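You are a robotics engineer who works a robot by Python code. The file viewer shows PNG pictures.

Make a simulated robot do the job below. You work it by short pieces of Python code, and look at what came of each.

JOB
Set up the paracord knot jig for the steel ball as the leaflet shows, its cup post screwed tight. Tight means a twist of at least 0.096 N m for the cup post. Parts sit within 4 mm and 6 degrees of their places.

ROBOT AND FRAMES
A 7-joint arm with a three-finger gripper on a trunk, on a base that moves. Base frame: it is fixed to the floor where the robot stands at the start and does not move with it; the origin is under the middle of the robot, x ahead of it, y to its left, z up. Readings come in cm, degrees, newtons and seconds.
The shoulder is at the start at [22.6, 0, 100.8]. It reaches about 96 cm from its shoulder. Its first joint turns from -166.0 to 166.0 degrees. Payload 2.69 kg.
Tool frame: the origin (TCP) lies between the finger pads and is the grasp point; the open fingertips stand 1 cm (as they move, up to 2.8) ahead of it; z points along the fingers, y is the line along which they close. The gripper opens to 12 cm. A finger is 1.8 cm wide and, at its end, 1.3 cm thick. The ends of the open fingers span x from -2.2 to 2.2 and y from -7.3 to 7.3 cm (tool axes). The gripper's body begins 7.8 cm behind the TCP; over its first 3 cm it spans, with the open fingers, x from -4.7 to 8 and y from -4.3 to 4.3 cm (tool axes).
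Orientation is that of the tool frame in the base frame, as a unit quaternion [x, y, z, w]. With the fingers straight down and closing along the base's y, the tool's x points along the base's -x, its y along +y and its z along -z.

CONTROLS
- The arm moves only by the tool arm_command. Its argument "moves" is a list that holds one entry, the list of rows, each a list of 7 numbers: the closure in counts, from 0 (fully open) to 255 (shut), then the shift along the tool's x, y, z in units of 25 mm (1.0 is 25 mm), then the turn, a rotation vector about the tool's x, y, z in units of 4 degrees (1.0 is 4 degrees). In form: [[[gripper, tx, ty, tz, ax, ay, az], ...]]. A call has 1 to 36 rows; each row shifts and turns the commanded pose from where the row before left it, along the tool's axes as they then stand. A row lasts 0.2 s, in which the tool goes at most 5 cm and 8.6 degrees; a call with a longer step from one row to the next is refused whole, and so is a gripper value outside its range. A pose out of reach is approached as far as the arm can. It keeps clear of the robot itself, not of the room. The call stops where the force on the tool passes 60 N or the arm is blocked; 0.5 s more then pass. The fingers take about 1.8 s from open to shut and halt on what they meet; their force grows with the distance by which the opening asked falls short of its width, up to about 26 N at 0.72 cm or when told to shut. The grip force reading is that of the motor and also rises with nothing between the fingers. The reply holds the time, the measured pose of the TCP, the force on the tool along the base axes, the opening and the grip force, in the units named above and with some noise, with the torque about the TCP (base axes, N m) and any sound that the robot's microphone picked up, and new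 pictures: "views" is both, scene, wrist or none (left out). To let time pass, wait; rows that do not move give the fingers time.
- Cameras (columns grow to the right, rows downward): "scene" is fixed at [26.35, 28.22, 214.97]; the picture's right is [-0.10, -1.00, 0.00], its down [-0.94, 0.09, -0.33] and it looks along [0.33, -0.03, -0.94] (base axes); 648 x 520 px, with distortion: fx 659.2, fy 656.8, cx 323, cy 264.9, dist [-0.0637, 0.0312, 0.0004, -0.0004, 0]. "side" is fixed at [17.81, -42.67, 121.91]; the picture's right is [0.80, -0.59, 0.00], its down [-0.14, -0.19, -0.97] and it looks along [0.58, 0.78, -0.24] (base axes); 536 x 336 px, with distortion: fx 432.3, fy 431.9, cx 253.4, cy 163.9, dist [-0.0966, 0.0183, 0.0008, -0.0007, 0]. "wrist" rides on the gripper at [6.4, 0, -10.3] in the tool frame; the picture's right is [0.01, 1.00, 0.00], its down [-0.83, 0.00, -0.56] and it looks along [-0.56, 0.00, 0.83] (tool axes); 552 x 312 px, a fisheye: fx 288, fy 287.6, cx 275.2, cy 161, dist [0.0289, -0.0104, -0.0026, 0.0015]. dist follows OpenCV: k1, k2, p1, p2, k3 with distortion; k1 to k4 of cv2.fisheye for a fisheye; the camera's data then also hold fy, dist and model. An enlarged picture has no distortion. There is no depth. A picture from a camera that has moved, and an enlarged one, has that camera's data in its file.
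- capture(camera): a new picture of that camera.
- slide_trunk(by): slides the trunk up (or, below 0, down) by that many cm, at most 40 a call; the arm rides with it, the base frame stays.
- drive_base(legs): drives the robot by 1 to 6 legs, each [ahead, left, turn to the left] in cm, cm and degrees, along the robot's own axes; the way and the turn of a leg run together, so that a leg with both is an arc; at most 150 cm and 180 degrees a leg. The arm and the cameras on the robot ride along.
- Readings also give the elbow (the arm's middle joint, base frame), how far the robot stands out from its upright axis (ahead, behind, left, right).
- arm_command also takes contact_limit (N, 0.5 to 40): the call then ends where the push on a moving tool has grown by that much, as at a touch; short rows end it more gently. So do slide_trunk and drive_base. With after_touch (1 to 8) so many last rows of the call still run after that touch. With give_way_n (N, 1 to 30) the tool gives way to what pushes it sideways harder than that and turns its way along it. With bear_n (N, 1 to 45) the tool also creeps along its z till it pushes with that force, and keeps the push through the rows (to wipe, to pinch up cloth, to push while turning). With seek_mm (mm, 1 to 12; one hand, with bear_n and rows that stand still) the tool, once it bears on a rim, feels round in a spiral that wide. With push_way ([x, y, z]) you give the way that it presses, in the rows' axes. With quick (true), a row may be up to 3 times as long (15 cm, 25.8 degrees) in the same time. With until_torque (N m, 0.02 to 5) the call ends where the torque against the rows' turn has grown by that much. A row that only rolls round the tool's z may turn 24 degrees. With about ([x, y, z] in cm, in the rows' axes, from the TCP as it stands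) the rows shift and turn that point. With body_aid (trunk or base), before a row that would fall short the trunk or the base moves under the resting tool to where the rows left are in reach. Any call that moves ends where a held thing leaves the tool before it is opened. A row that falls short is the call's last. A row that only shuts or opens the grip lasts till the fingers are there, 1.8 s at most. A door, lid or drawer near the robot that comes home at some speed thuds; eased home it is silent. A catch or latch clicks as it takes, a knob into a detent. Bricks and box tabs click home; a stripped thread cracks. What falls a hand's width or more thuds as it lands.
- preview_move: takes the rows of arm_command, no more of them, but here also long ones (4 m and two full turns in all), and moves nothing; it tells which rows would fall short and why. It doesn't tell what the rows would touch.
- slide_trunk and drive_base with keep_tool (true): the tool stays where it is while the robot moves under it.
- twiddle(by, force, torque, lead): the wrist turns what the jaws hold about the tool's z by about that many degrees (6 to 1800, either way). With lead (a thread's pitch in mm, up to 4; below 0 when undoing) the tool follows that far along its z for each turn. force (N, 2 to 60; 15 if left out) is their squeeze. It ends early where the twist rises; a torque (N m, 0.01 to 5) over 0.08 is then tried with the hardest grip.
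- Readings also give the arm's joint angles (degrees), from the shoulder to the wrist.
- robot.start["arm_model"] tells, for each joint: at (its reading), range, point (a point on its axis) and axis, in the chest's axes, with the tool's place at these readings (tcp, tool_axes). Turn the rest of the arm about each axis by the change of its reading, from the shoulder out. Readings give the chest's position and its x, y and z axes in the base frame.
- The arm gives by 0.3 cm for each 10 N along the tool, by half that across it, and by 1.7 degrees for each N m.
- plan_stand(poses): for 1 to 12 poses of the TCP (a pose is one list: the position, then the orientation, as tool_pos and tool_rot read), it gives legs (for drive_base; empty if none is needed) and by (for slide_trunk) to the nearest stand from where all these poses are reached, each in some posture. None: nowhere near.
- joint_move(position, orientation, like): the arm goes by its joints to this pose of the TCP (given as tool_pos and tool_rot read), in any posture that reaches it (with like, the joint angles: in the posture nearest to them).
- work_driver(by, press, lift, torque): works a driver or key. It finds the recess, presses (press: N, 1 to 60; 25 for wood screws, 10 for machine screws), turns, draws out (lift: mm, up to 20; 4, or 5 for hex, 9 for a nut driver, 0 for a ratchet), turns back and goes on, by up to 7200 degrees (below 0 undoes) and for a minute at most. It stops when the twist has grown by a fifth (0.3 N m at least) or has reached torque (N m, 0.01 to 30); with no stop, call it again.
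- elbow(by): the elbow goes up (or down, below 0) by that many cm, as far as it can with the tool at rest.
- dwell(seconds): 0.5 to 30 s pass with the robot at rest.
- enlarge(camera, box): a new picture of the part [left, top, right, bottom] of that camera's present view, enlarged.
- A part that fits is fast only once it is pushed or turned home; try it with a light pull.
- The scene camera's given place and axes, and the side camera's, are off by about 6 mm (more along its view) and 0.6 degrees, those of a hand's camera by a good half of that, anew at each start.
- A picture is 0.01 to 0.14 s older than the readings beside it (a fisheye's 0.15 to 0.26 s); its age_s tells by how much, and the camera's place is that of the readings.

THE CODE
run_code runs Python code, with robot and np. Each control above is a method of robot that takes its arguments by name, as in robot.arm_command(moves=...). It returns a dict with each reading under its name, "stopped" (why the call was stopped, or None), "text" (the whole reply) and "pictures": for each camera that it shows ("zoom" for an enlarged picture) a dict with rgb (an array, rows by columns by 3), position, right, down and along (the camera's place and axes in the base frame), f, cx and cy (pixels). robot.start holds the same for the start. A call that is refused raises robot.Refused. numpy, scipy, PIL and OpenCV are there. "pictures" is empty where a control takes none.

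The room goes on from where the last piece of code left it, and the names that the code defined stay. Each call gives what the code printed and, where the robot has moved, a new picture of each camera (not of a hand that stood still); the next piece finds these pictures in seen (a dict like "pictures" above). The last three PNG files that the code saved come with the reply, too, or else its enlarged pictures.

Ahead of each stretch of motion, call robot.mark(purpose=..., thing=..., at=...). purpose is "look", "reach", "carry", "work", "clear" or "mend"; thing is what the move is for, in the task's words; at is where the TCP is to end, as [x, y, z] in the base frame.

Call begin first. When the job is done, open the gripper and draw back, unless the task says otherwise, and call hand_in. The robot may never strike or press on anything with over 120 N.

Request:
begin()

```text
The code runs in /workdir/runs/start0.
t: 0.0
tool_pos: [31.34, 48.06, 99.99]
tool_rot: [0.0, 1.0, 0.0, 0.0]
wrist_force: [0.1, -0.3, 0.6]
moment: [0.02, 0.04, 0.0]
finger_gap: 11.97
grip_force: 0.1
joint angles: [-28.5, 109.0, -73.1, 94.9, -68.9, 104.2, -51.1]
elbow: [50.46, 19.07, 113.37]
trunk travel left (down, up): [-58.5, 2.9]
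robot x, y, heading: [0.08, -0.07, -0.0]
stands out: [57.7, 30.6, 56.2, 30.6]
chest position: [12.63, 0.07, 100.71]
chest axes: [[1.0, 0.0, 0.0], [0.0, 1.0, 0.0], [0.0, 0.0, 1.0]]
at 0 s; pictures: scene, wrist, side
```

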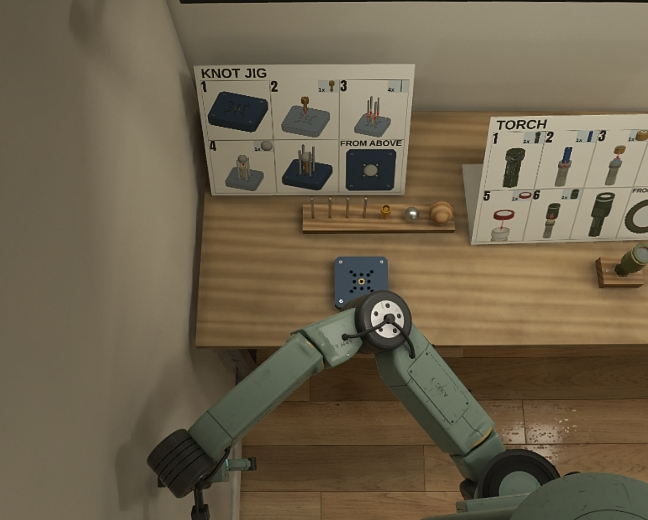

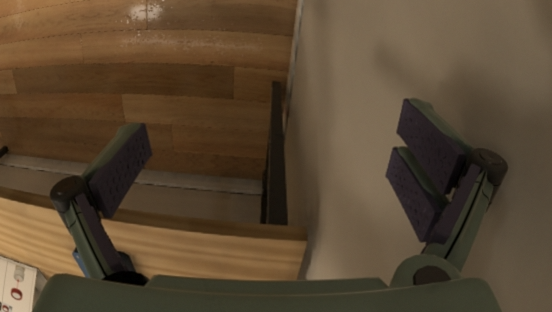

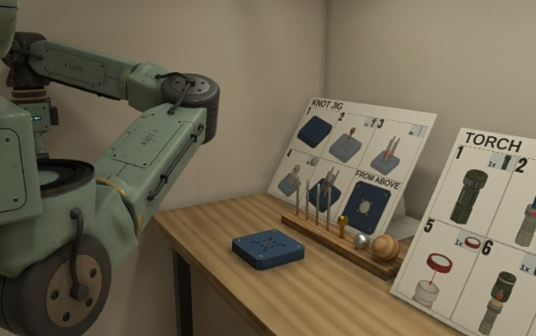

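```python
from PIL import Image
import json
def save(p,name):
    Image.fromarray(np.asarray(p['rgb']).astype(np.uint8)).save(name)
def zoom(cam,box,name):
    r=robot.enlarge(camera=cam,box=box)
    p=r['pictures']['zoom']; save(p,name); return p
z1=zoom('scene',[190,55,420,205],'a.png')
z2=zoom('scene',[295,185,465,245],'b.png')
z3=zoom('scene',[320,245,405,315],'c.png')
print({k:(v if k!='rgb' else v.shape) for k,v in z1.items()})
print(robot.start.keys())
print(robot.start['arm_model'])
```

```text
{'position': array([ 26.35,  28.22, 214.97]), 'right': array([-0.095 , -0.9955,  0.    ]), 'down': array([-0.9397,  0.0896, -0.33  ]), 'along': array([ 0.3285, -0.0313, -0.944 ]), 'f': 1841.3, 'cx': 374.6, 'cy': 640.7, 'age_s': 0.033, 'rgb': (520, 648, 3)}
dict_keys(['stopped', 'text', 't', 'tool_pos', 'tool_rot', 'wrist_force', 'moment', 'finger_gap', 'grip_force', 'joint angles', 'elbow', 'trunk travel left (down, up)', 'robot x, y, heading', 'stands out', 'chest position', 'chest axes', 'pictures', 'arm_model'])
{'at': [-28.5, 109.01, -73.1, 94.94, -68.91, 104.21, -51.08], 'range': [[-164.0, 164.0], [-66.0, 124.0], [-147.0, 147.0], [2.0, 147.0], [-164.0, 164.0], [-115.0, 115.0], [-172.0, 172.0]], 'point': [[10.0, 0.0, 10.0], [10.0, 0.0, 0.0], [18.97, 4.87, 3.52], [38.01, 19.05, 12.7], [33.75, 29.56, 16.76], [18.83, 48.02, 22.77], [18.83, 48.01, 15.77]], 'axis': [[0.0, 0.0, -1.0], [0.4771, -0.8788, 0.0], [0.8309, 0.4511, 0.3257], [-0.1352, -0.4042, 0.9046], [-0.6093, 0.7539, 0.2458], [-0.7777, -0.6287, 0.0006], [-0.0007, -0.0001, -1.0]], 'slides': [False, False, False, False, False, False, False], 'tcp': [18.81, 48.01, -0.77], 'tool_axes': [[-1.0, -0.0007, 0.0007], [-0.0007, 1.0, -0.0001], [-0.0007, -0.0001, -1.0]]}
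at 0 s; pictures: a.png, b.png, c.png
```

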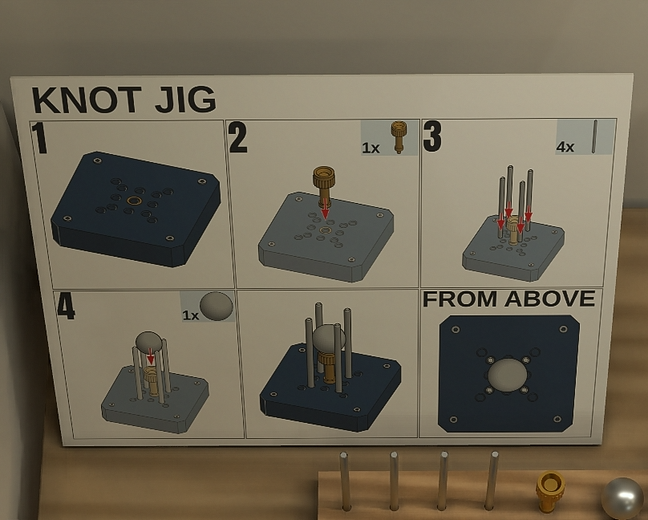

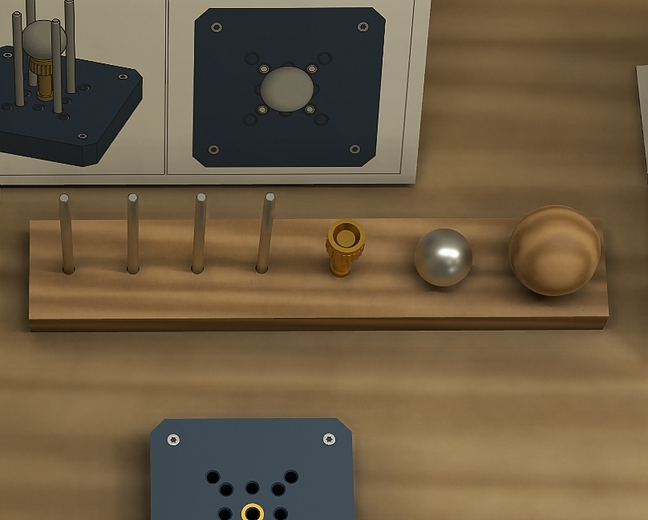

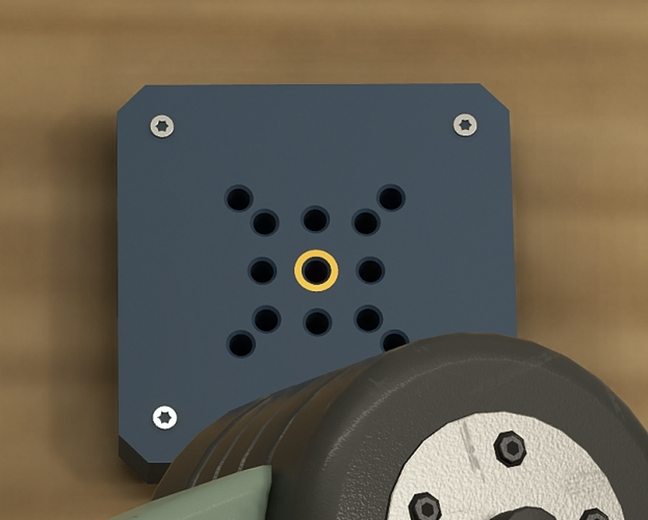

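```python
z4=zoom('scene',[335,135,410,197],'a.png')
z5=zoom('scene',[335,75,412,140],'b.png')
z6=zoom('scene',[268,75,342,140],'c.png')
```

```text
at 0 s; pictures: a.png, b.png, c.png
```

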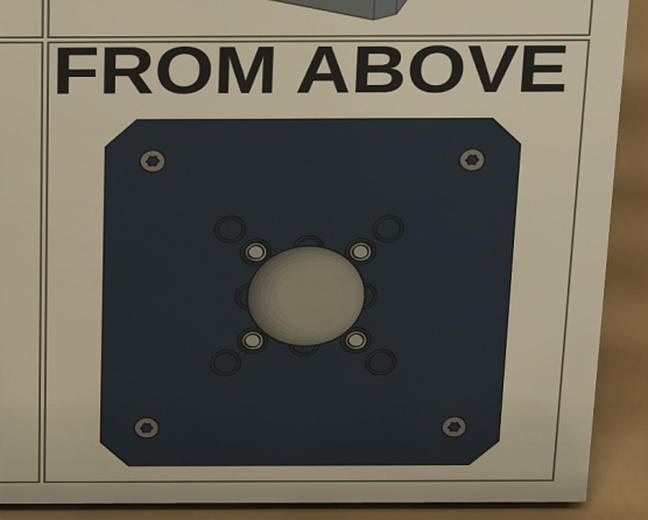

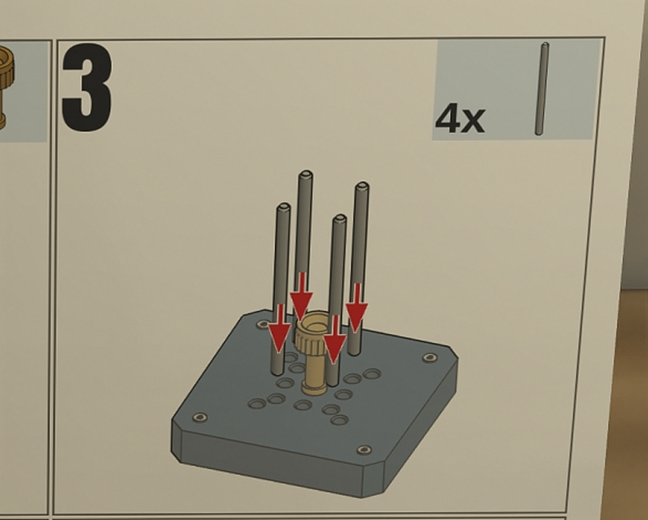

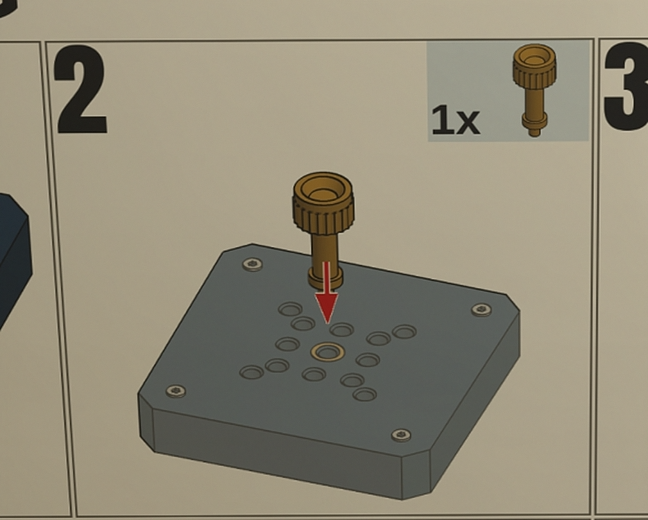

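```python
s1=zoom('side',[270,170,410,290],'a.png')
s2=zoom('side',[222,215,312,280],'b.png')
s3=zoom('side',[325,200,385,255],'c.png')
for s in (s1,s2,s3): print({k:(v if k!='rgb' else v.shape) for k,v in s.items()})
```

```text
{'position': array([ 17.81, -42.67, 121.91]), 'right': array([ 0.8047, -0.5936,  0.    ]), 'down': array([-0.1418, -0.1923, -0.971 ]), 'along': array([ 0.5764,  0.7814, -0.2389]), 'f': 1169.1, 'cx': 29.2, 'cy': -16.7, 'age_s': 0.027, 'rgb': (332, 536, 3)}
{'position': array([ 17.81, -42.67, 121.91]), 'right': array([ 0.8047, -0.5936,  0.    ]), 'down': array([-0.1418, -0.1923, -0.971 ]), 'along': array([ 0.5764,  0.7814, -0.2389]), 'f': 2173.9, 'cx': 198.7, 'cy': -257.7, 'age_s': 0.027, 'rgb': (332, 536, 3)}
{'position': array([ 17.81, -42.67, 121.91]), 'right': array([ 0.8047, -0.5936,  0.    ]), 'down': array([-0.1418, -0.1923, -0.971 ]), 'along': array([ 0.5764,  0.7814, -0.2389]), 'f': 2557.7, 'cx': -339.2, 'cy': -214.7, 'age_s': 0.027, 'rgb': (332, 536, 3)}
at 0 s; pictures: a.png, b.png, c.png
```

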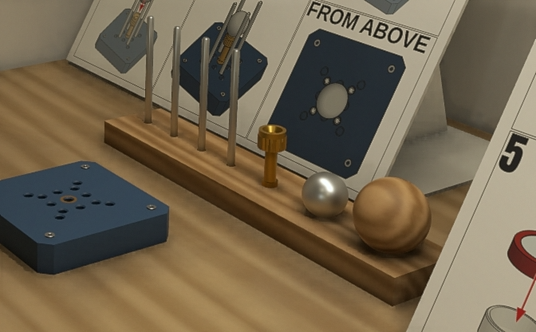

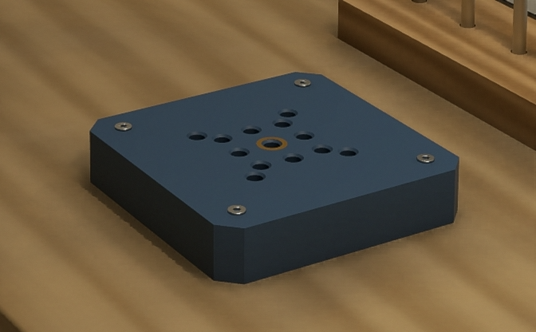

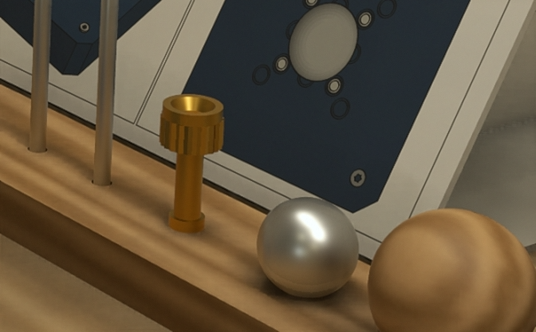

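```python
def ray(p,u,v):
    d=np.array(p['along'])+np.array(p['right'])*(u-p['cx'])/p['f']+np.array(p['down'])*(v-p['cy'])/p.get('fy',p['f'])
    return np.array(p['position'],float), d/np.linalg.norm(d)
def tri(rays):
    A=np.zeros((3,3));b=np.zeros(3)
    for o,d in rays:
        M=np.eye(3)-np.outer(d,d);A+=M;b+=M@o
    x=np.linalg.solve(A,b)
    return x,[float(np.linalg.norm((np.eye(3)-np.outer(d,d))@(x-o))) for o,d in rays]
def onz(p,u,v,z):
    o,d=ray(p,u,v); return o+d*(z-o[2])/d[2]
def proj(p,X):
    r=np.array(X)-p['position']; z=r@p['along']
    return np.array([p['cx']+p['f']*(r@p['right'])/z, p['cy']+p.get('fy',p['f'])*(r@p['down'])/z])
np.set_printoptions(precision=2,suppress=True,linewidth=150)
pairs={'centre':((z3,316,271),(s2,272,143.5)),
'screw far-left':((z3,162,126),(s2,302,83)),
'screw far-right':((z3,465,125),(s2,425,158)),
'screw near-left':((z3,164.5,417.5),(s2,123,126.5)),
'pin1 top':((z2,64.5,197.5),(s1,150.5,18)),
'pin2 top':((z2,133,197.5),(s1,177,27.5)),
'pin3 top':((z2,201,197.5),(s1,205.5,39)),
'pin4 top':((z2,270,197),(s1,236,51)),
'pin1 bot':((z2,68.5,270),(s1,148.5,122)),
'pin2 bot':((z2,133,270),(s1,174,135.5)),
'pin3 bot':((z2,197.5,269),(s1,201.5,150)),
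'pin4 bot':((z2,262,269),(s1,231,165)),
'cup top':((z2,346,236),(s3,192.5,104)),
'ball':((z2,443.5,257.5),(s3,308,247)),
'wood':((z2,554.5,250.5),(s1,392,215.5)),
}
for k,(a,b) in pairs.items():
    x,e=tri([ray(*a),ray(*b)]); print(k,x,np.round(e,2))
z7=zoom('scene',[370,195,430,235],'a.png')
z8=zoom('scene',[275,135,342,197],'b.png')
z9=zoom('scene',[205,135,280,197],'c.png')
```

```text
centre [65.83 16.85 87.64] [0.56 0.56]
screw far-left [70.39 20.64 87.69] [0.59 0.59]
screw far-right [69.59 12.33 87.72] [0.63 0.63]
screw near-left [62.08 21.39 87.69] [0.54 0.54]
pin1 top [81.12 25.47 96.46] [0.6 0.6]
pin2 top [80.76 21.94 96.53] [0.6 0.6]
pin3 top [80.45 18.44 96.47] [0.61 0.61]
pin4 top [80.13 14.89 96.46] [0.63 0.63]
pin1 bot [81.   25.35 87.44] [0.52 0.52]
pin2 bot [80.63 21.82 87.44] [0.55 0.55]
pin3 bot [80.32 18.3  87.42] [0.6 0.6]
pin4 bot [79.97 14.77 87.44] [0.61 0.61]
cup top [79.62 10.55 91.74] [0.63 0.63]
ball [79.09  5.01 88.8 ] [0.68 0.68]
wood [78.58 -0.87 89.59] [0.71 0.71]
at 0 s; pictures: a.png, b.png, c.png
```

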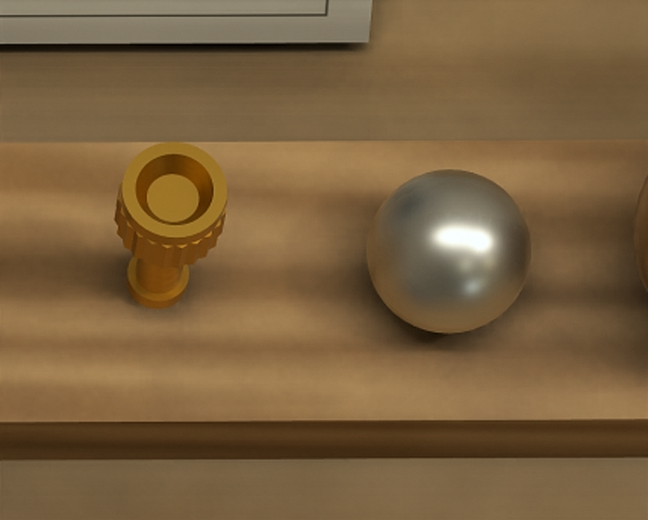

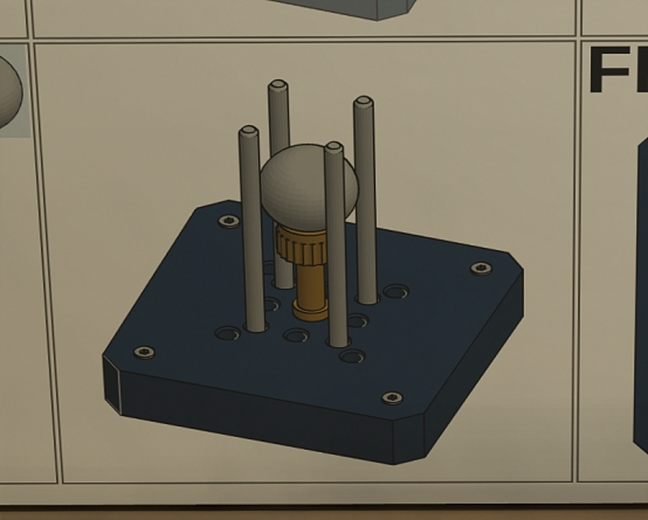

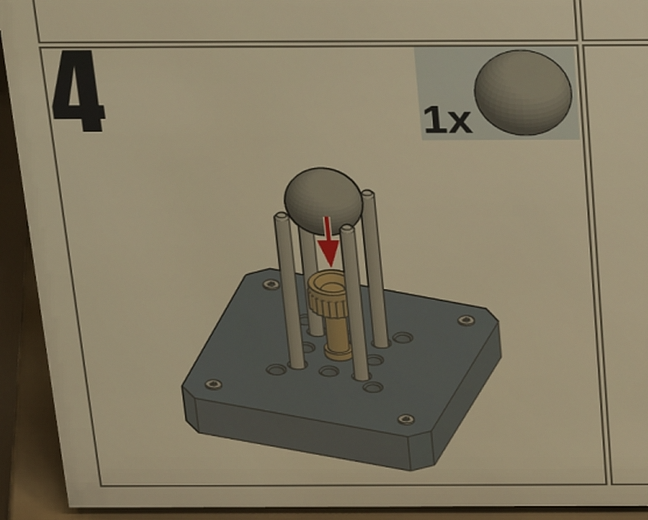

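```python
def size(p,px,X): return px*((np.array(X)-p['position'])@p['along'])/p['f']
print('ball',size(z7,164,[79.09,5.01,88.8]),'cup top',size(z7,105,[79.6,10.5,91.7]),'knurl',size(z7,112,[79.6,10.5,91]),'collar',size(z7,61,[79.6,10.5,87.8]),'cup inner',size(z7,78,[79.6,10.5,91.7]))
print('pin',size(s3,16.5,[80,14.8,90]), 'hole',size(z3,23,[65.8,16.8,87.6]),size(z3,30,[65.8,16.8,87.6]))
for n,(u,v) in dict(c=(316,271),fl=(264.5,222),fr=(366,221),nl=(266,320),nr=(368,318.5),ofl=(238.5,198),ofr=(390.5,197),f=(315,218.5),l=(262,271)).items():
    print(n,onz(z3,u,v,87.65))
print('base bottom', tri([ray(z3,150,482),ray(s2,91,184)]))
w1=zoom('wrist',[370,80,530,280],'a.png')
w2=zoom('wrist',[30,100,190,290],'b.png')
w3=zoom('scene',[130,400,290,520],'c.png')
print({k:(v if k!='rgb' else v.shape) for k,v in robot.start['pictures']['wrist'].items()})
print({k:(v if k!='rgb' else v.shape) for k,v in w1.items()})
```

```text
ball 3.1740123965682683 cup top 1.9915173004741202 knurl 2.1347284235480046 collar 1.1886662811141842 cup inner 1.4794128517807752
pin 0.5701274991203035 hole 0.6305538690341783 0.8224615683054499
c [66.35 16.57 87.65]
fl [67.89 17.82 87.65]
fr [67.65 15.03 87.65]
nl [65.08 18.09 87.65]
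nr [64.86 15.31 87.65]
ofl [68.65 18.46 87.65]
ofr [68.28 14.28 87.65]
f [67.86 16.42 87.65]
l [66.49 18.04 87.65]
base bottom (array([60.9 , 21.85, 85.45]), [0.5561932590589209, 0.5561932590589234])
{'position': array([ 25.08,  47.94, 110.25]), 'right': array([-0.01,  1.  , -0.  ]), 'down': array([0.83, 0.  , 0.56]), 'along': array([ 0.56,  0.  , -0.83]), 'f': 288.0, 'cx': 275.2, 'cy': 161.0, 'fy': 287.6, 'dist': array([ 0.03, -0.01, -0.  ,  0.  ]), 'model': 'fisheye', 'age_s': 0.214, 'rgb': (312, 552, 3)}
{'position': array([ 25.08,  47.94, 110.25]), 'right': array([-0.01,  1.  , -0.  ]), 'down': array([0.83, 0.  , 0.56]), 'along': array([ 0.56,  0.  , -0.83]), 'f': 552.6, 'cx': -176.2, 'cy': 217.0, 'age_s': 0.214, 'rgb': (552, 552, 3)}
at 0 s; pictures: a.png, b.png, c.png
```

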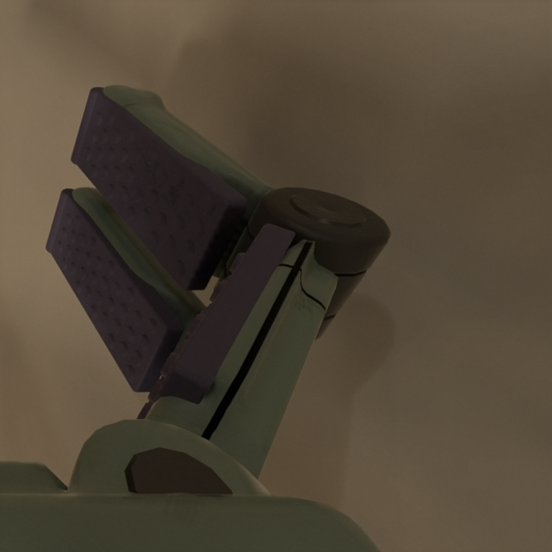

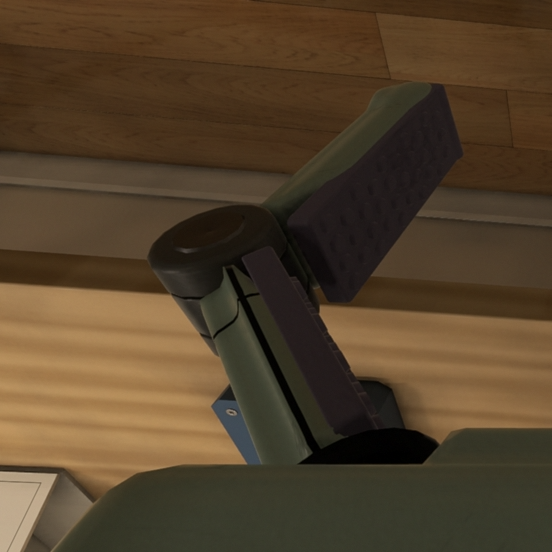

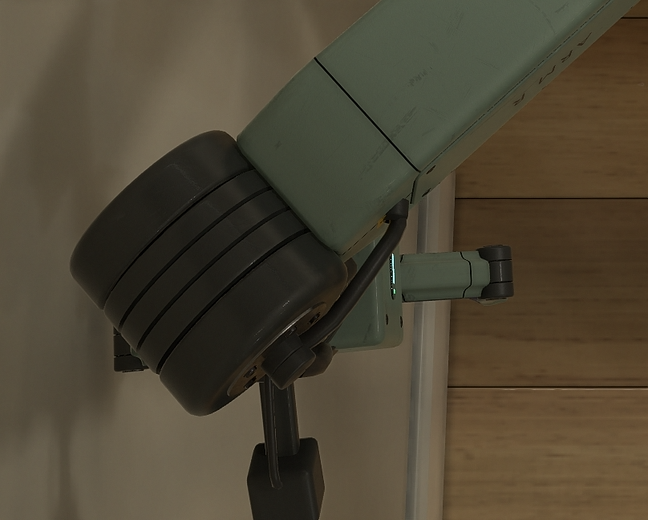

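```python
from scipy.spatial.transform import Rotation as Rot
st=robot.start
R0=Rot.from_quat(st['tool_rot']).as_matrix(); P0=np.array(st['tool_pos'])
def tool_on_y(p,u,v,y,P,R):
    o,d=ray(p,u,v); o=R.T@(o-P); d=R.T@d
    return o+d*(y-o[1])/d[1]
for uv in [(93,88),(71,162),(225,205),(187,289),(63,191),(46,249),(137,392)]:
    print(uv,tool_on_y(w1,*uv,6.0,P0,R0))
for uv in [(443,85),(463,154),(349,302),(318,228)]:
    print(uv,tool_on_y(w2,*uv,-6.0,P0,R0))
sc=zoom('scene',[0,0,648,520],'a.png'); sd=zoom('side',[0,0,536,336],'b.png')
print({k:(v if k!='rgb' else v.shape) for k,v in sc.items()})
print(repr(w1['right']*1000),w1['down']*1000,w1['along']*1000,st['tool_rot'],st['tool_pos'])
print(st['text'])
```

```text
(93, 88) [1.74 6.   1.8 ]
(71, 162) [-0.17  6.    1.83]
(225, 205) [ 1.76  6.   -3.17]
(187, 289) [ 0.12  6.   -3.22]
(63, 191) [-1.    6.    1.82]
(46, 249) [-2.86  6.    1.84]
(137, 392) [-2.51  6.   -3.23]
(443, 85) [ 0.87 -6.    0.78]
(463, 154) [-0.8  -6.    0.78]
(349, 302) [-0.61 -6.   -3.79]
(318, 228) [ 0.79 -6.   -3.7 ]
{'position': array([ 26.35,  28.22, 214.97]), 'right': array([-0.1, -1. ,  0. ]), 'down': array([-0.94,  0.09, -0.33]), 'along': array([ 0.33, -0.03, -0.94]), 'f': 642.2, 'cx': 322.6, 'cy': 264.9, 'age_s': 0.033, 'rgb': (520, 648, 3)}
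array([  -5. , 1000. ,   -1.1]) [830.8   4.7 556.6] [ 556.6    1.9 -830.8] [0.0, 1.0, 0.0, 0.0] [31.34, 48.06, 99.99]
t: 0.0
tool_pos: [31.34, 48.06, 99.99]
tool_rot: [0.0, 1.0, 0.0, 0.0]
wrist_force: [0.1, -0.3, 0.6]
moment: [0.02, 0.04, 0.0]
finger_gap: 11.97
grip_force: 0.1
joint angles: [-28.5, 109.0, -73.1, 94.9, -68.9, 104.2, -51.1]
elbow: [50.46, 19.07, 113.37]
trunk travel left (down, up): [-58.5, 2.9]
robot x, y, heading: [0.08, -0.07, -0.0]
stands out: [57.7, 30.6, 56.2, 30.6]
chest position: [12.63, 0.07, 100.71]
chest axes: [[1.0, 0.0, 0.0], [0.0, 1.0, 0.0], [0.0, 0.0, 1.0]]
at 0 s; pictures: a.png, b.png
```

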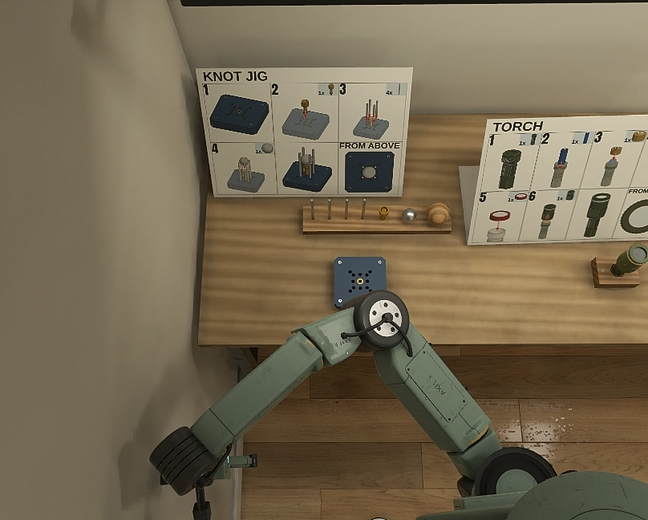

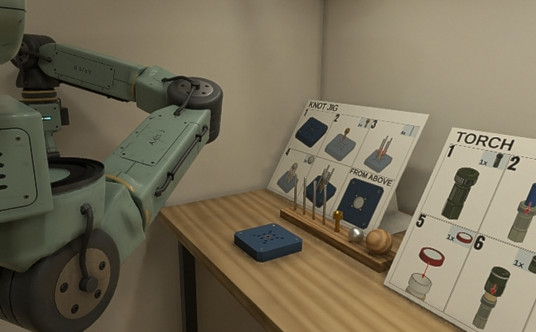

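```python
for k,(a,b) in {'L1 top-left':((sc,196,69),(sd,310,99)),'L1 top-right':((sc,412,68),(sd,429,114)),'L1 bot-left':((sc,212,196),(sd,266,188)),
  'L2 top-left':((sc,487,119),(sd,450,127)),'L2 bot-left':((sc,468,244),(sd,384,284)),'table corner':((sc,198,344),(sd,159,208)),
  'rack near-left top':((z2,29,320),(s1,104,121)),'rack near-right top':((z2,608,316),(s1,396,277))}.items():
    print(k,tri([ray(*a),ray(*b)]))
AM=st['arm_model']
def fk(q,chest):
    pts=np.array(AM['point'],float); ax=np.array(AM['axis'],float); tcp=np.array(AM['tcp'],float); T=np.array(AM['tool_axes'],float).T
    dq=np.radians(np.array(q)-np.array(AM['at']))
    for i in range(7):
        Rm=Rot.from_rotvec(ax[i]/np.linalg.norm(ax[i])*dq[i]).as_matrix(); p=pts[i].copy()
        pts[i+1:]=(pts[i+1:]-p)@Rm.T+p; ax[i+1:]=ax[i+1:]@Rm.T; tcp=Rm@(tcp-p)+p; T=Rm@T
    return pts+chest,tcp+chest,T
print(fk(st['joint angles'],np.array(st['chest position'])))
```

```text
L1 top-left (array([103.81,  45.26, 111.52]), [0.2976104201087209, 0.29761042010872096])
L1 top-right (array([ 99.98,   4.44, 111.49]), [0.5443562917752367, 0.5443562917752301])
L1 bot-left (array([89.04, 47.02, 85.99]), [0.6014590079034865, 0.6014590079034879])
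L2 top-left (array([ 87.27,  -7.44, 111.51]), [0.921518709188615, 0.9215187091886133])
L2 bot-left (array([72.28, -7.04, 86.03]), [0.8524086415374063, 0.8524086415374109])
table corner (array([56.55, 51.01, 85.5 ]), [0.20573047295039693, 0.20573047295038396])
rack near-left top (array([78.21, 27.78, 87.42]), [0.5416629086682329, 0.5416629086682405])
rack near-right top (array([75.35, -3.73, 87.45]), [0.6778841450608674, 0.6778841450608855])
(array([[ 22.63,   0.07, 110.71],
       [ 22.63,   0.07, 100.71],
       [ 31.6 ,   4.94, 104.23],
       [ 50.64,  19.12, 113.4 ],
       [ 46.39,  29.63, 117.47],
       [ 31.48,  48.1 , 123.48],
       [ 31.48,  48.09, 116.48]]), array([31.45, 48.09, 99.94]), array([[-1., -0., -0.],
       [-0.,  1., -0.],
       [ 0., -0., -1.]]))
at 0 s; pictures: none, as the robot has not moved
```

```python
def Rtool(head,tilt=0.0):
    # head: heading of tool x (camera side); tilt: body leans toward the camera side
    h=np.radians(head); t=np.radians(tilt)
    e=np.array([np.cos(h),np.sin(h),0]); up=np.array([0,0,1.])
    x=e*np.cos(t)-up*np.sin(t); z=-e*np.sin(t)-up*np.cos(t); y=np.cross(z,x)
    return np.column_stack([x,y,z])
S={'last':st,'g':0}
LOG=[]
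def pose(r=None):
    r=r or S['last']; return np.array(r['tool_pos'],float),Rot.from_quat(r['tool_rot']).as_matrix()
def rows_from(poses,grips,P,R):
    rows=[]
    for (p,Rn),g in zip(poses,grips):
        t=R.T@(p-P)/2.5; a=np.degrees(Rot.from_matrix(R.T@Rn).as_rotvec())/4
        rows.append([float(g),*map(float,t),*map(float,a)]); P,R=p,Rn
    return rows
def plan(wps,g=None,v=3.5,w=6.5,blend=2.0,start=None,gspan=(0,1),acc=1.0):
    P,R=start or pose(); g0=S['g']; g=g0 if g is None else g
    pts=[(P,R)]+[(np.array(p,float),Rn) for p,Rn in wps]
    ds=0.05; PP=[P];QQ=[np.zeros(3)]
    for (p0,r0),(p1,r1) in zip(pts[:-1],pts[1:]):
        rv=Rot.from_matrix(r1@r0.T).as_rotvec()
        L=max(np.linalg.norm(p1-p0),np.degrees(np.linalg.norm(rv))/w*v,ds); n=int(np.ceil(L/ds))
        for i in range(1,n+1):
            PP.append(p0+(p1-p0)*i/n); QQ.append(Rot.from_matrix(Rot.from_rotvec(rv*i/n).as_matrix()@r0@R.T).as_rotvec())
    A=np.hstack([np.array(PP),np.array(QQ)]); N=len(A); k=int(blend/ds)
    B=np.array([A[i-min(k,i,N-1-i):i+min(k,i,N-1-i)+1].mean(0) for i in range(N)])
    L=(N-1)*ds; n=1
    while True:
        sp=np.array([min(v,acc*(i+0.6),acc*(n-i-0.4)) for i in range(n)])
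        if sp.sum()>=L: break
        n+=1
    s=np.cumsum(sp)/sp.sum()*(N-1)
    C=np.column_stack([np.interp(s,np.arange(N),B[:,j]) for j in range(6)])
    poses=[(c[:3],Rot.from_rotvec(c[3:]).as_matrix()@R) for c in C]
    grips=[round(g0+(g-g0)*np.clip(((i+1)/n-gspan[0])/(gspan[1]-gspan[0]),0,1)) for i in range(n)]
    return rows_from(poses,grips,P,R)
def show(r):
    print({k:r[k] for k in ('t','stopped','tool_pos','tool_rot','wrist_force','moment','finger_gap','grip_force','joint angles','elbow','chest position') if k in r})
def run(rows,verbose=False,**kw):
    r=robot.arm_command(moves=[rows],**kw); S['last']=r; S['g']=rows[-1][0]; LOG.append(r)
    print(r['text']) if verbose else show(r)
    return r
HEAD=84.7
Rv=Rtool(HEAD)
rows=plan([([66.5,21,103],Rv)],g=130)
print(len(rows)); 
print(robot.preview_move(moves=[rows])['text'])
rows2=plan([([66.5,21,103],Rv),([79.6,10.5,101],Rv),([79.6,10.5,92.5],Rv)],g=130)
print(len(rows2),robot.preview_move(moves=[rows2])['text'])
```

```text
18
every row is in reach
26 every row is in reach
at 0 s; pictures: scene, wrist, side
```

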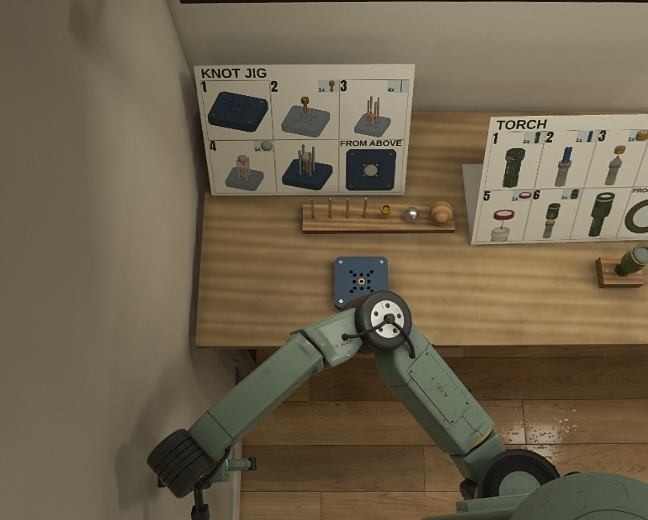

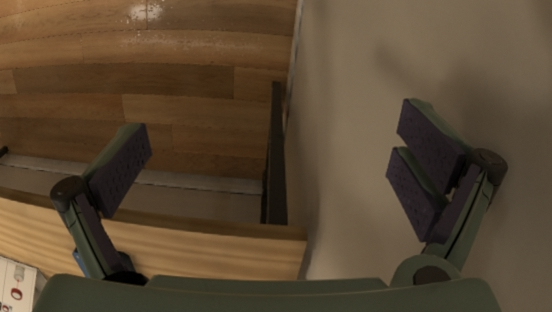

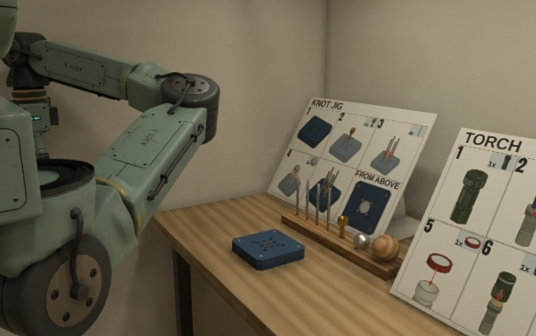

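```python
zp=zoom('scene',[300,180,400,240],'a.png')
sp1=zoom('side',[283,172,353,242],'b.png')
sp2=zoom('side',[280,200,345,240],'c.png')
w0=zoom('wrist',[60,60,490,280],'w0.png')
```

```text
at 0 s; pictures: b.png, c.png, w0.png
```

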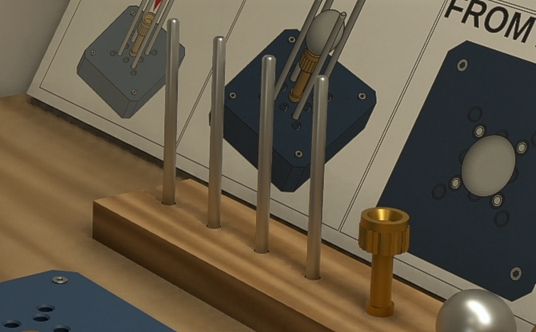

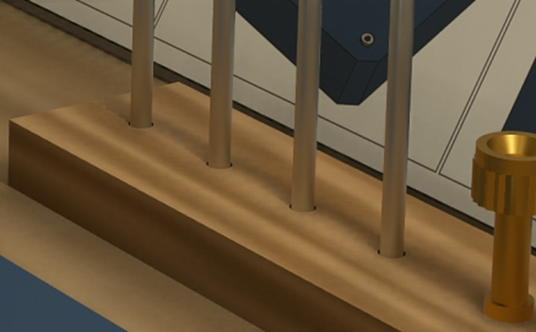

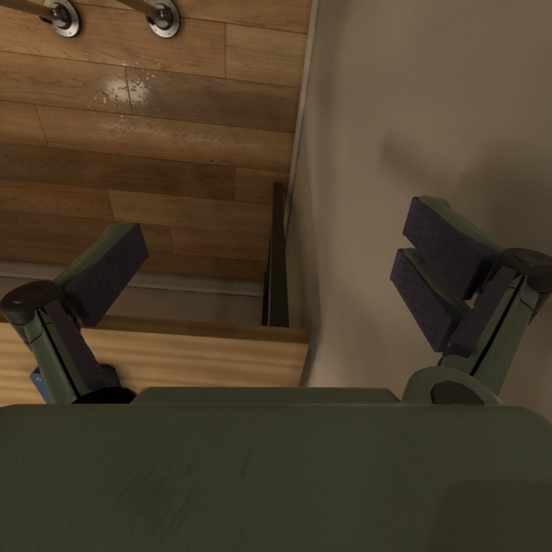

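```python
robot.mark(purpose='reach',thing='cup post',at=[79.6,10.5,92.5])
r=run(plan([([66.5,20.5,101.5],Rv)],g=110),verbose=True)
```

```text
t: 4.1
tool_pos: [66.59, 20.44, 101.44]
tool_rot: [0.738, 0.675, 0.001, 0.0]
wrist_force: [0.1, -0.3, -0.3]
moment: [-0.04, 0.0, -0.02]
finger_gap: 6.81
grip_force: 0.0
joint angles: [25.9, 109.0, -71.0, 94.1, -68.9, 106.2, -10.4]
elbow: [54.43, -11.88, 113.54]
joints allow a turn about the tool's z of: [190.0, -160.0]
trunk travel left (down, up): [-58.5, 2.9]
robot x, y, heading: [0.08, -0.07, -0.0]
stands out: [72.3, 30.6, 30.6, 30.6]
chest position: [12.63, 0.08, 100.71]
chest axes: [[1.0, 0.0, 0.0], [0.0, 1.0, -0.0001], [0.0, 0.0001, 1.0]]
at 4 s; pictures: scene, wrist, side
```

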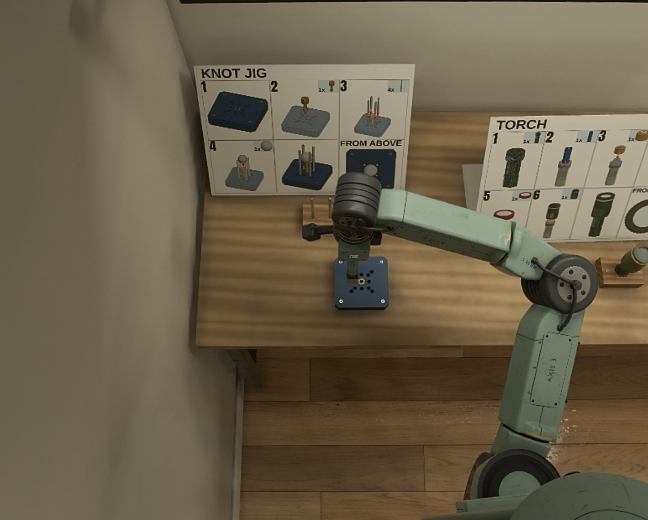

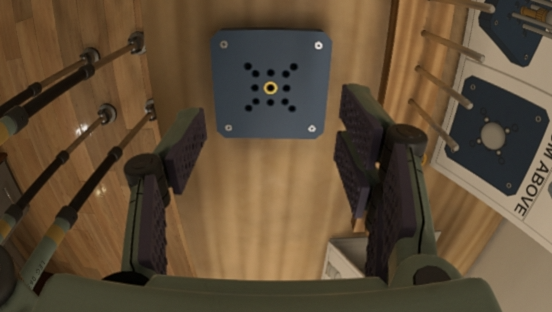

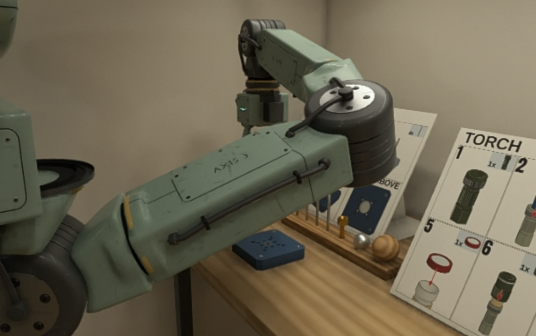

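```python
PA,RA=pose()
wA=zoom('wrist',[205,20,337,145],'a.png')
wAf=zoom('wrist',[150,70,400,230],'b.png')
sA=zoom('scene',[320,240,405,315],'c.png')
wAp=zoom('wrist',[390,0,520,160],'wAp.tif')
print(wA['position'],wA['right']*1000,wA['down']*1000,wA['along']*1000)
for i in range(3):
    c=robot.capture(camera='wrist'); print({k:v for k,v in c.items() if k not in('pictures','text')}); p=c['pictures']['wrist']; print(p['position'],p['right']*1000,p['along']*1000)
```

```text
[ 67.24  26.87 111.64] [996.5 -83.5   3. ] [ -71.3 -830.7  552.1] [ -43.6 -550.4 -833.7]
{'stopped': None, 'taken': ''}
[ 67.24  26.87 111.64] [996.5 -83.5   3. ] [ -43.6 -550.4 -833.7]
{'stopped': None, 'taken': ''}
[ 67.24  26.87 111.64] [996.5 -83.5   3. ] [ -43.6 -550.4 -833.7]
{'stopped': None, 'taken': ''}
[ 67.24  26.87 111.64] [996.5 -83.5   3. ] [ -43.6 -550.4 -833.7]
at 4 s; pictures: a.png, b.png, c.png
```

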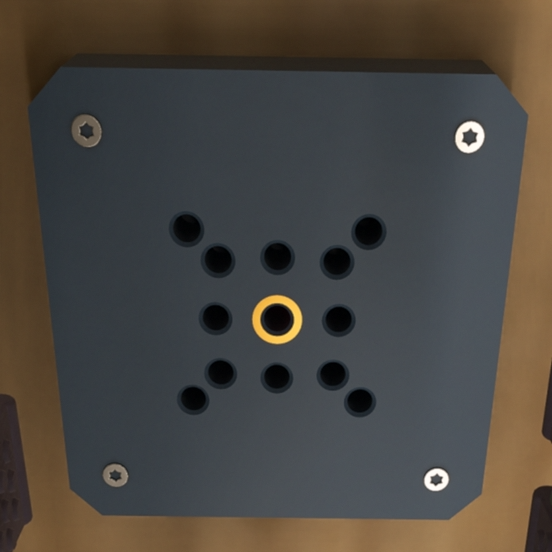

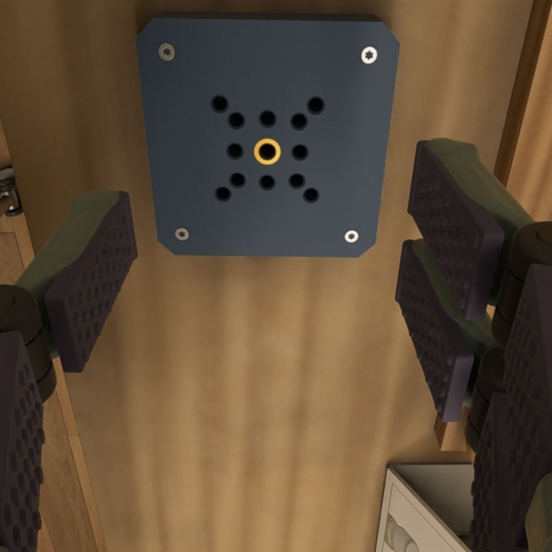

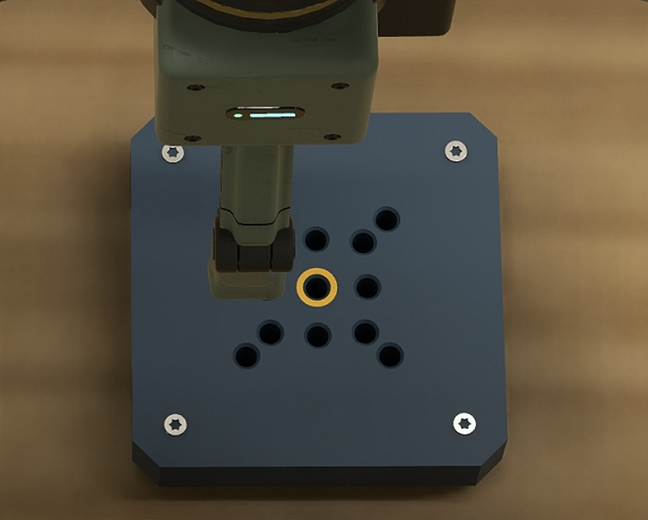

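```python
print(onz(wA,277,319.5,87.65))
r=run(plan([([79.6,10.6,100.5],Rv)],g=150))
PB,RB=pose()
wB=zoom('wrist',[205,10,345,150],'a.png')
wBj=zoom('wrist',[50,0,190,100],'b.png')
sB=zoom('side',[300,120,400,240],'c.png')
```

```text
[66.24 18.66 87.65]
{'t': 6.2, 'stopped': None, 'tool_pos': [79.64, 10.66, 100.59], 'tool_rot': [0.739, 0.674, -0.002, -0.001], 'wrist_force': [0.0, 0.1, 0.7], 'moment': [-0.02, 0.01, 0.01], 'finger_gap': 4.99, 'grip_force': 0.0, 'joint angles': [27.0, 107.1, -76.1, 71.2, -77.5, 108.4, -36.3], 'elbow': [54.54, -12.25, 112.25], 'chest position': [12.63, 0.07, 100.71]}
at 6 s; pictures: scene, wrist, side, a.png, b.png, c.png
```

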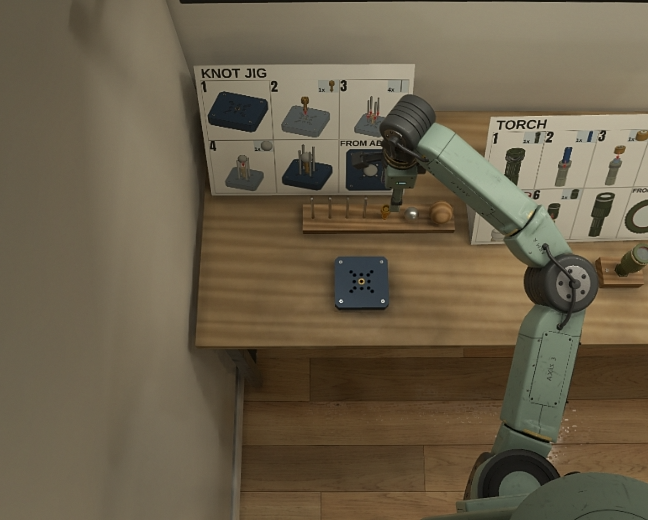

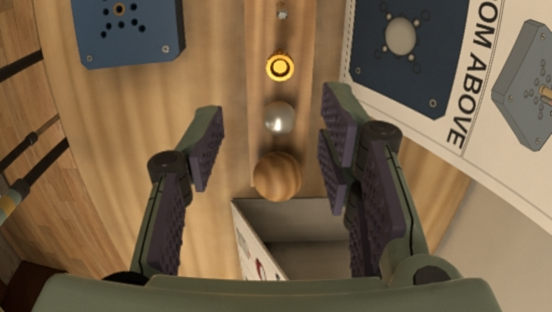

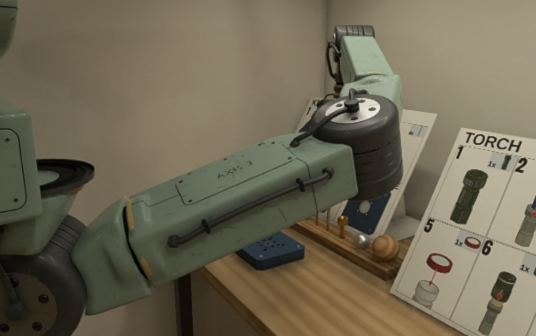

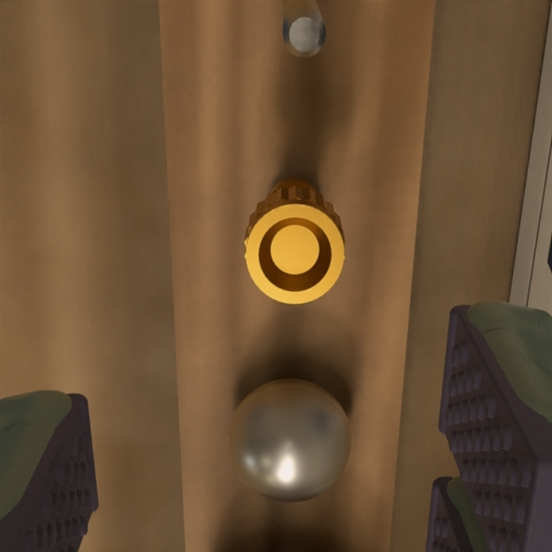

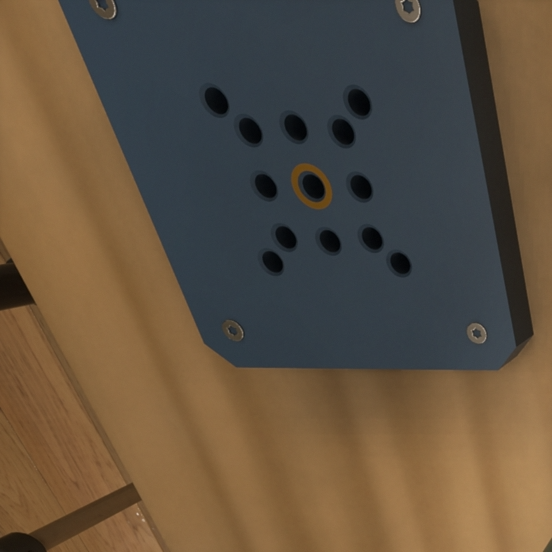

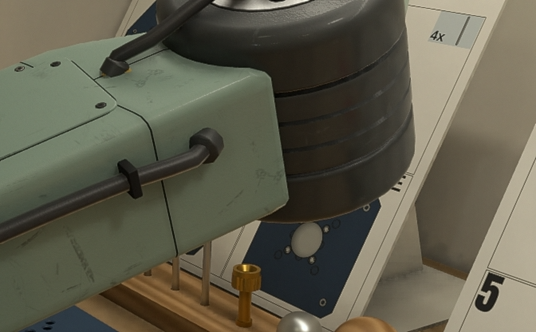

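```python
wBf=zoom('wrist',[180,70,370,225],'a.png')
scB=zoom('scene',[350,150,440,240],'b.png')
save(wAp,'c.png')
```

```text
at 6 s; pictures: a.png, b.png, c.png
```

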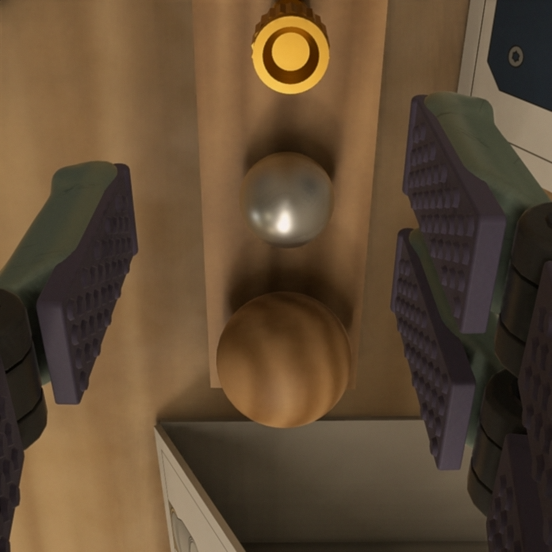

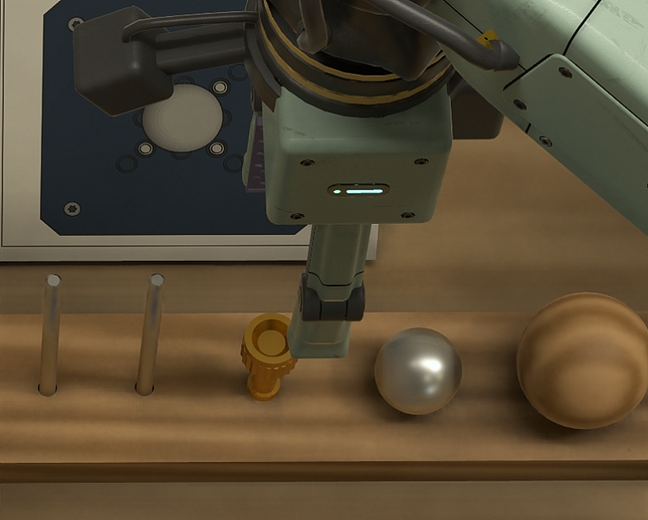

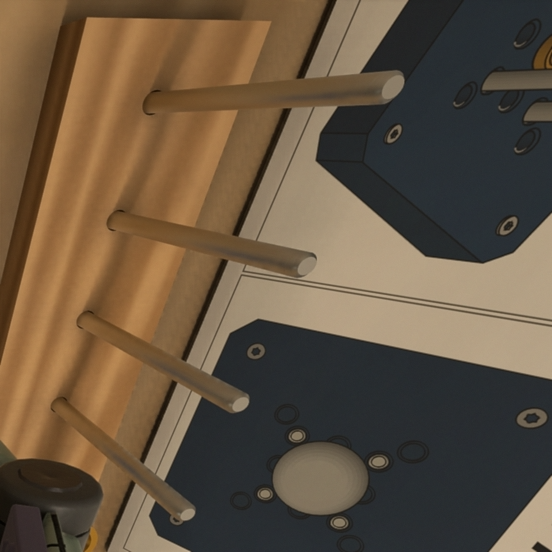

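```python
scJ=zoom('scene',[320,245,405,315],'a.png')
wBp=zoom('wrist',[200,0,360,30],'b.png')
save(zp,'c.png')
```

```text
at 6 s; pictures: a.png, b.png, c.png
```

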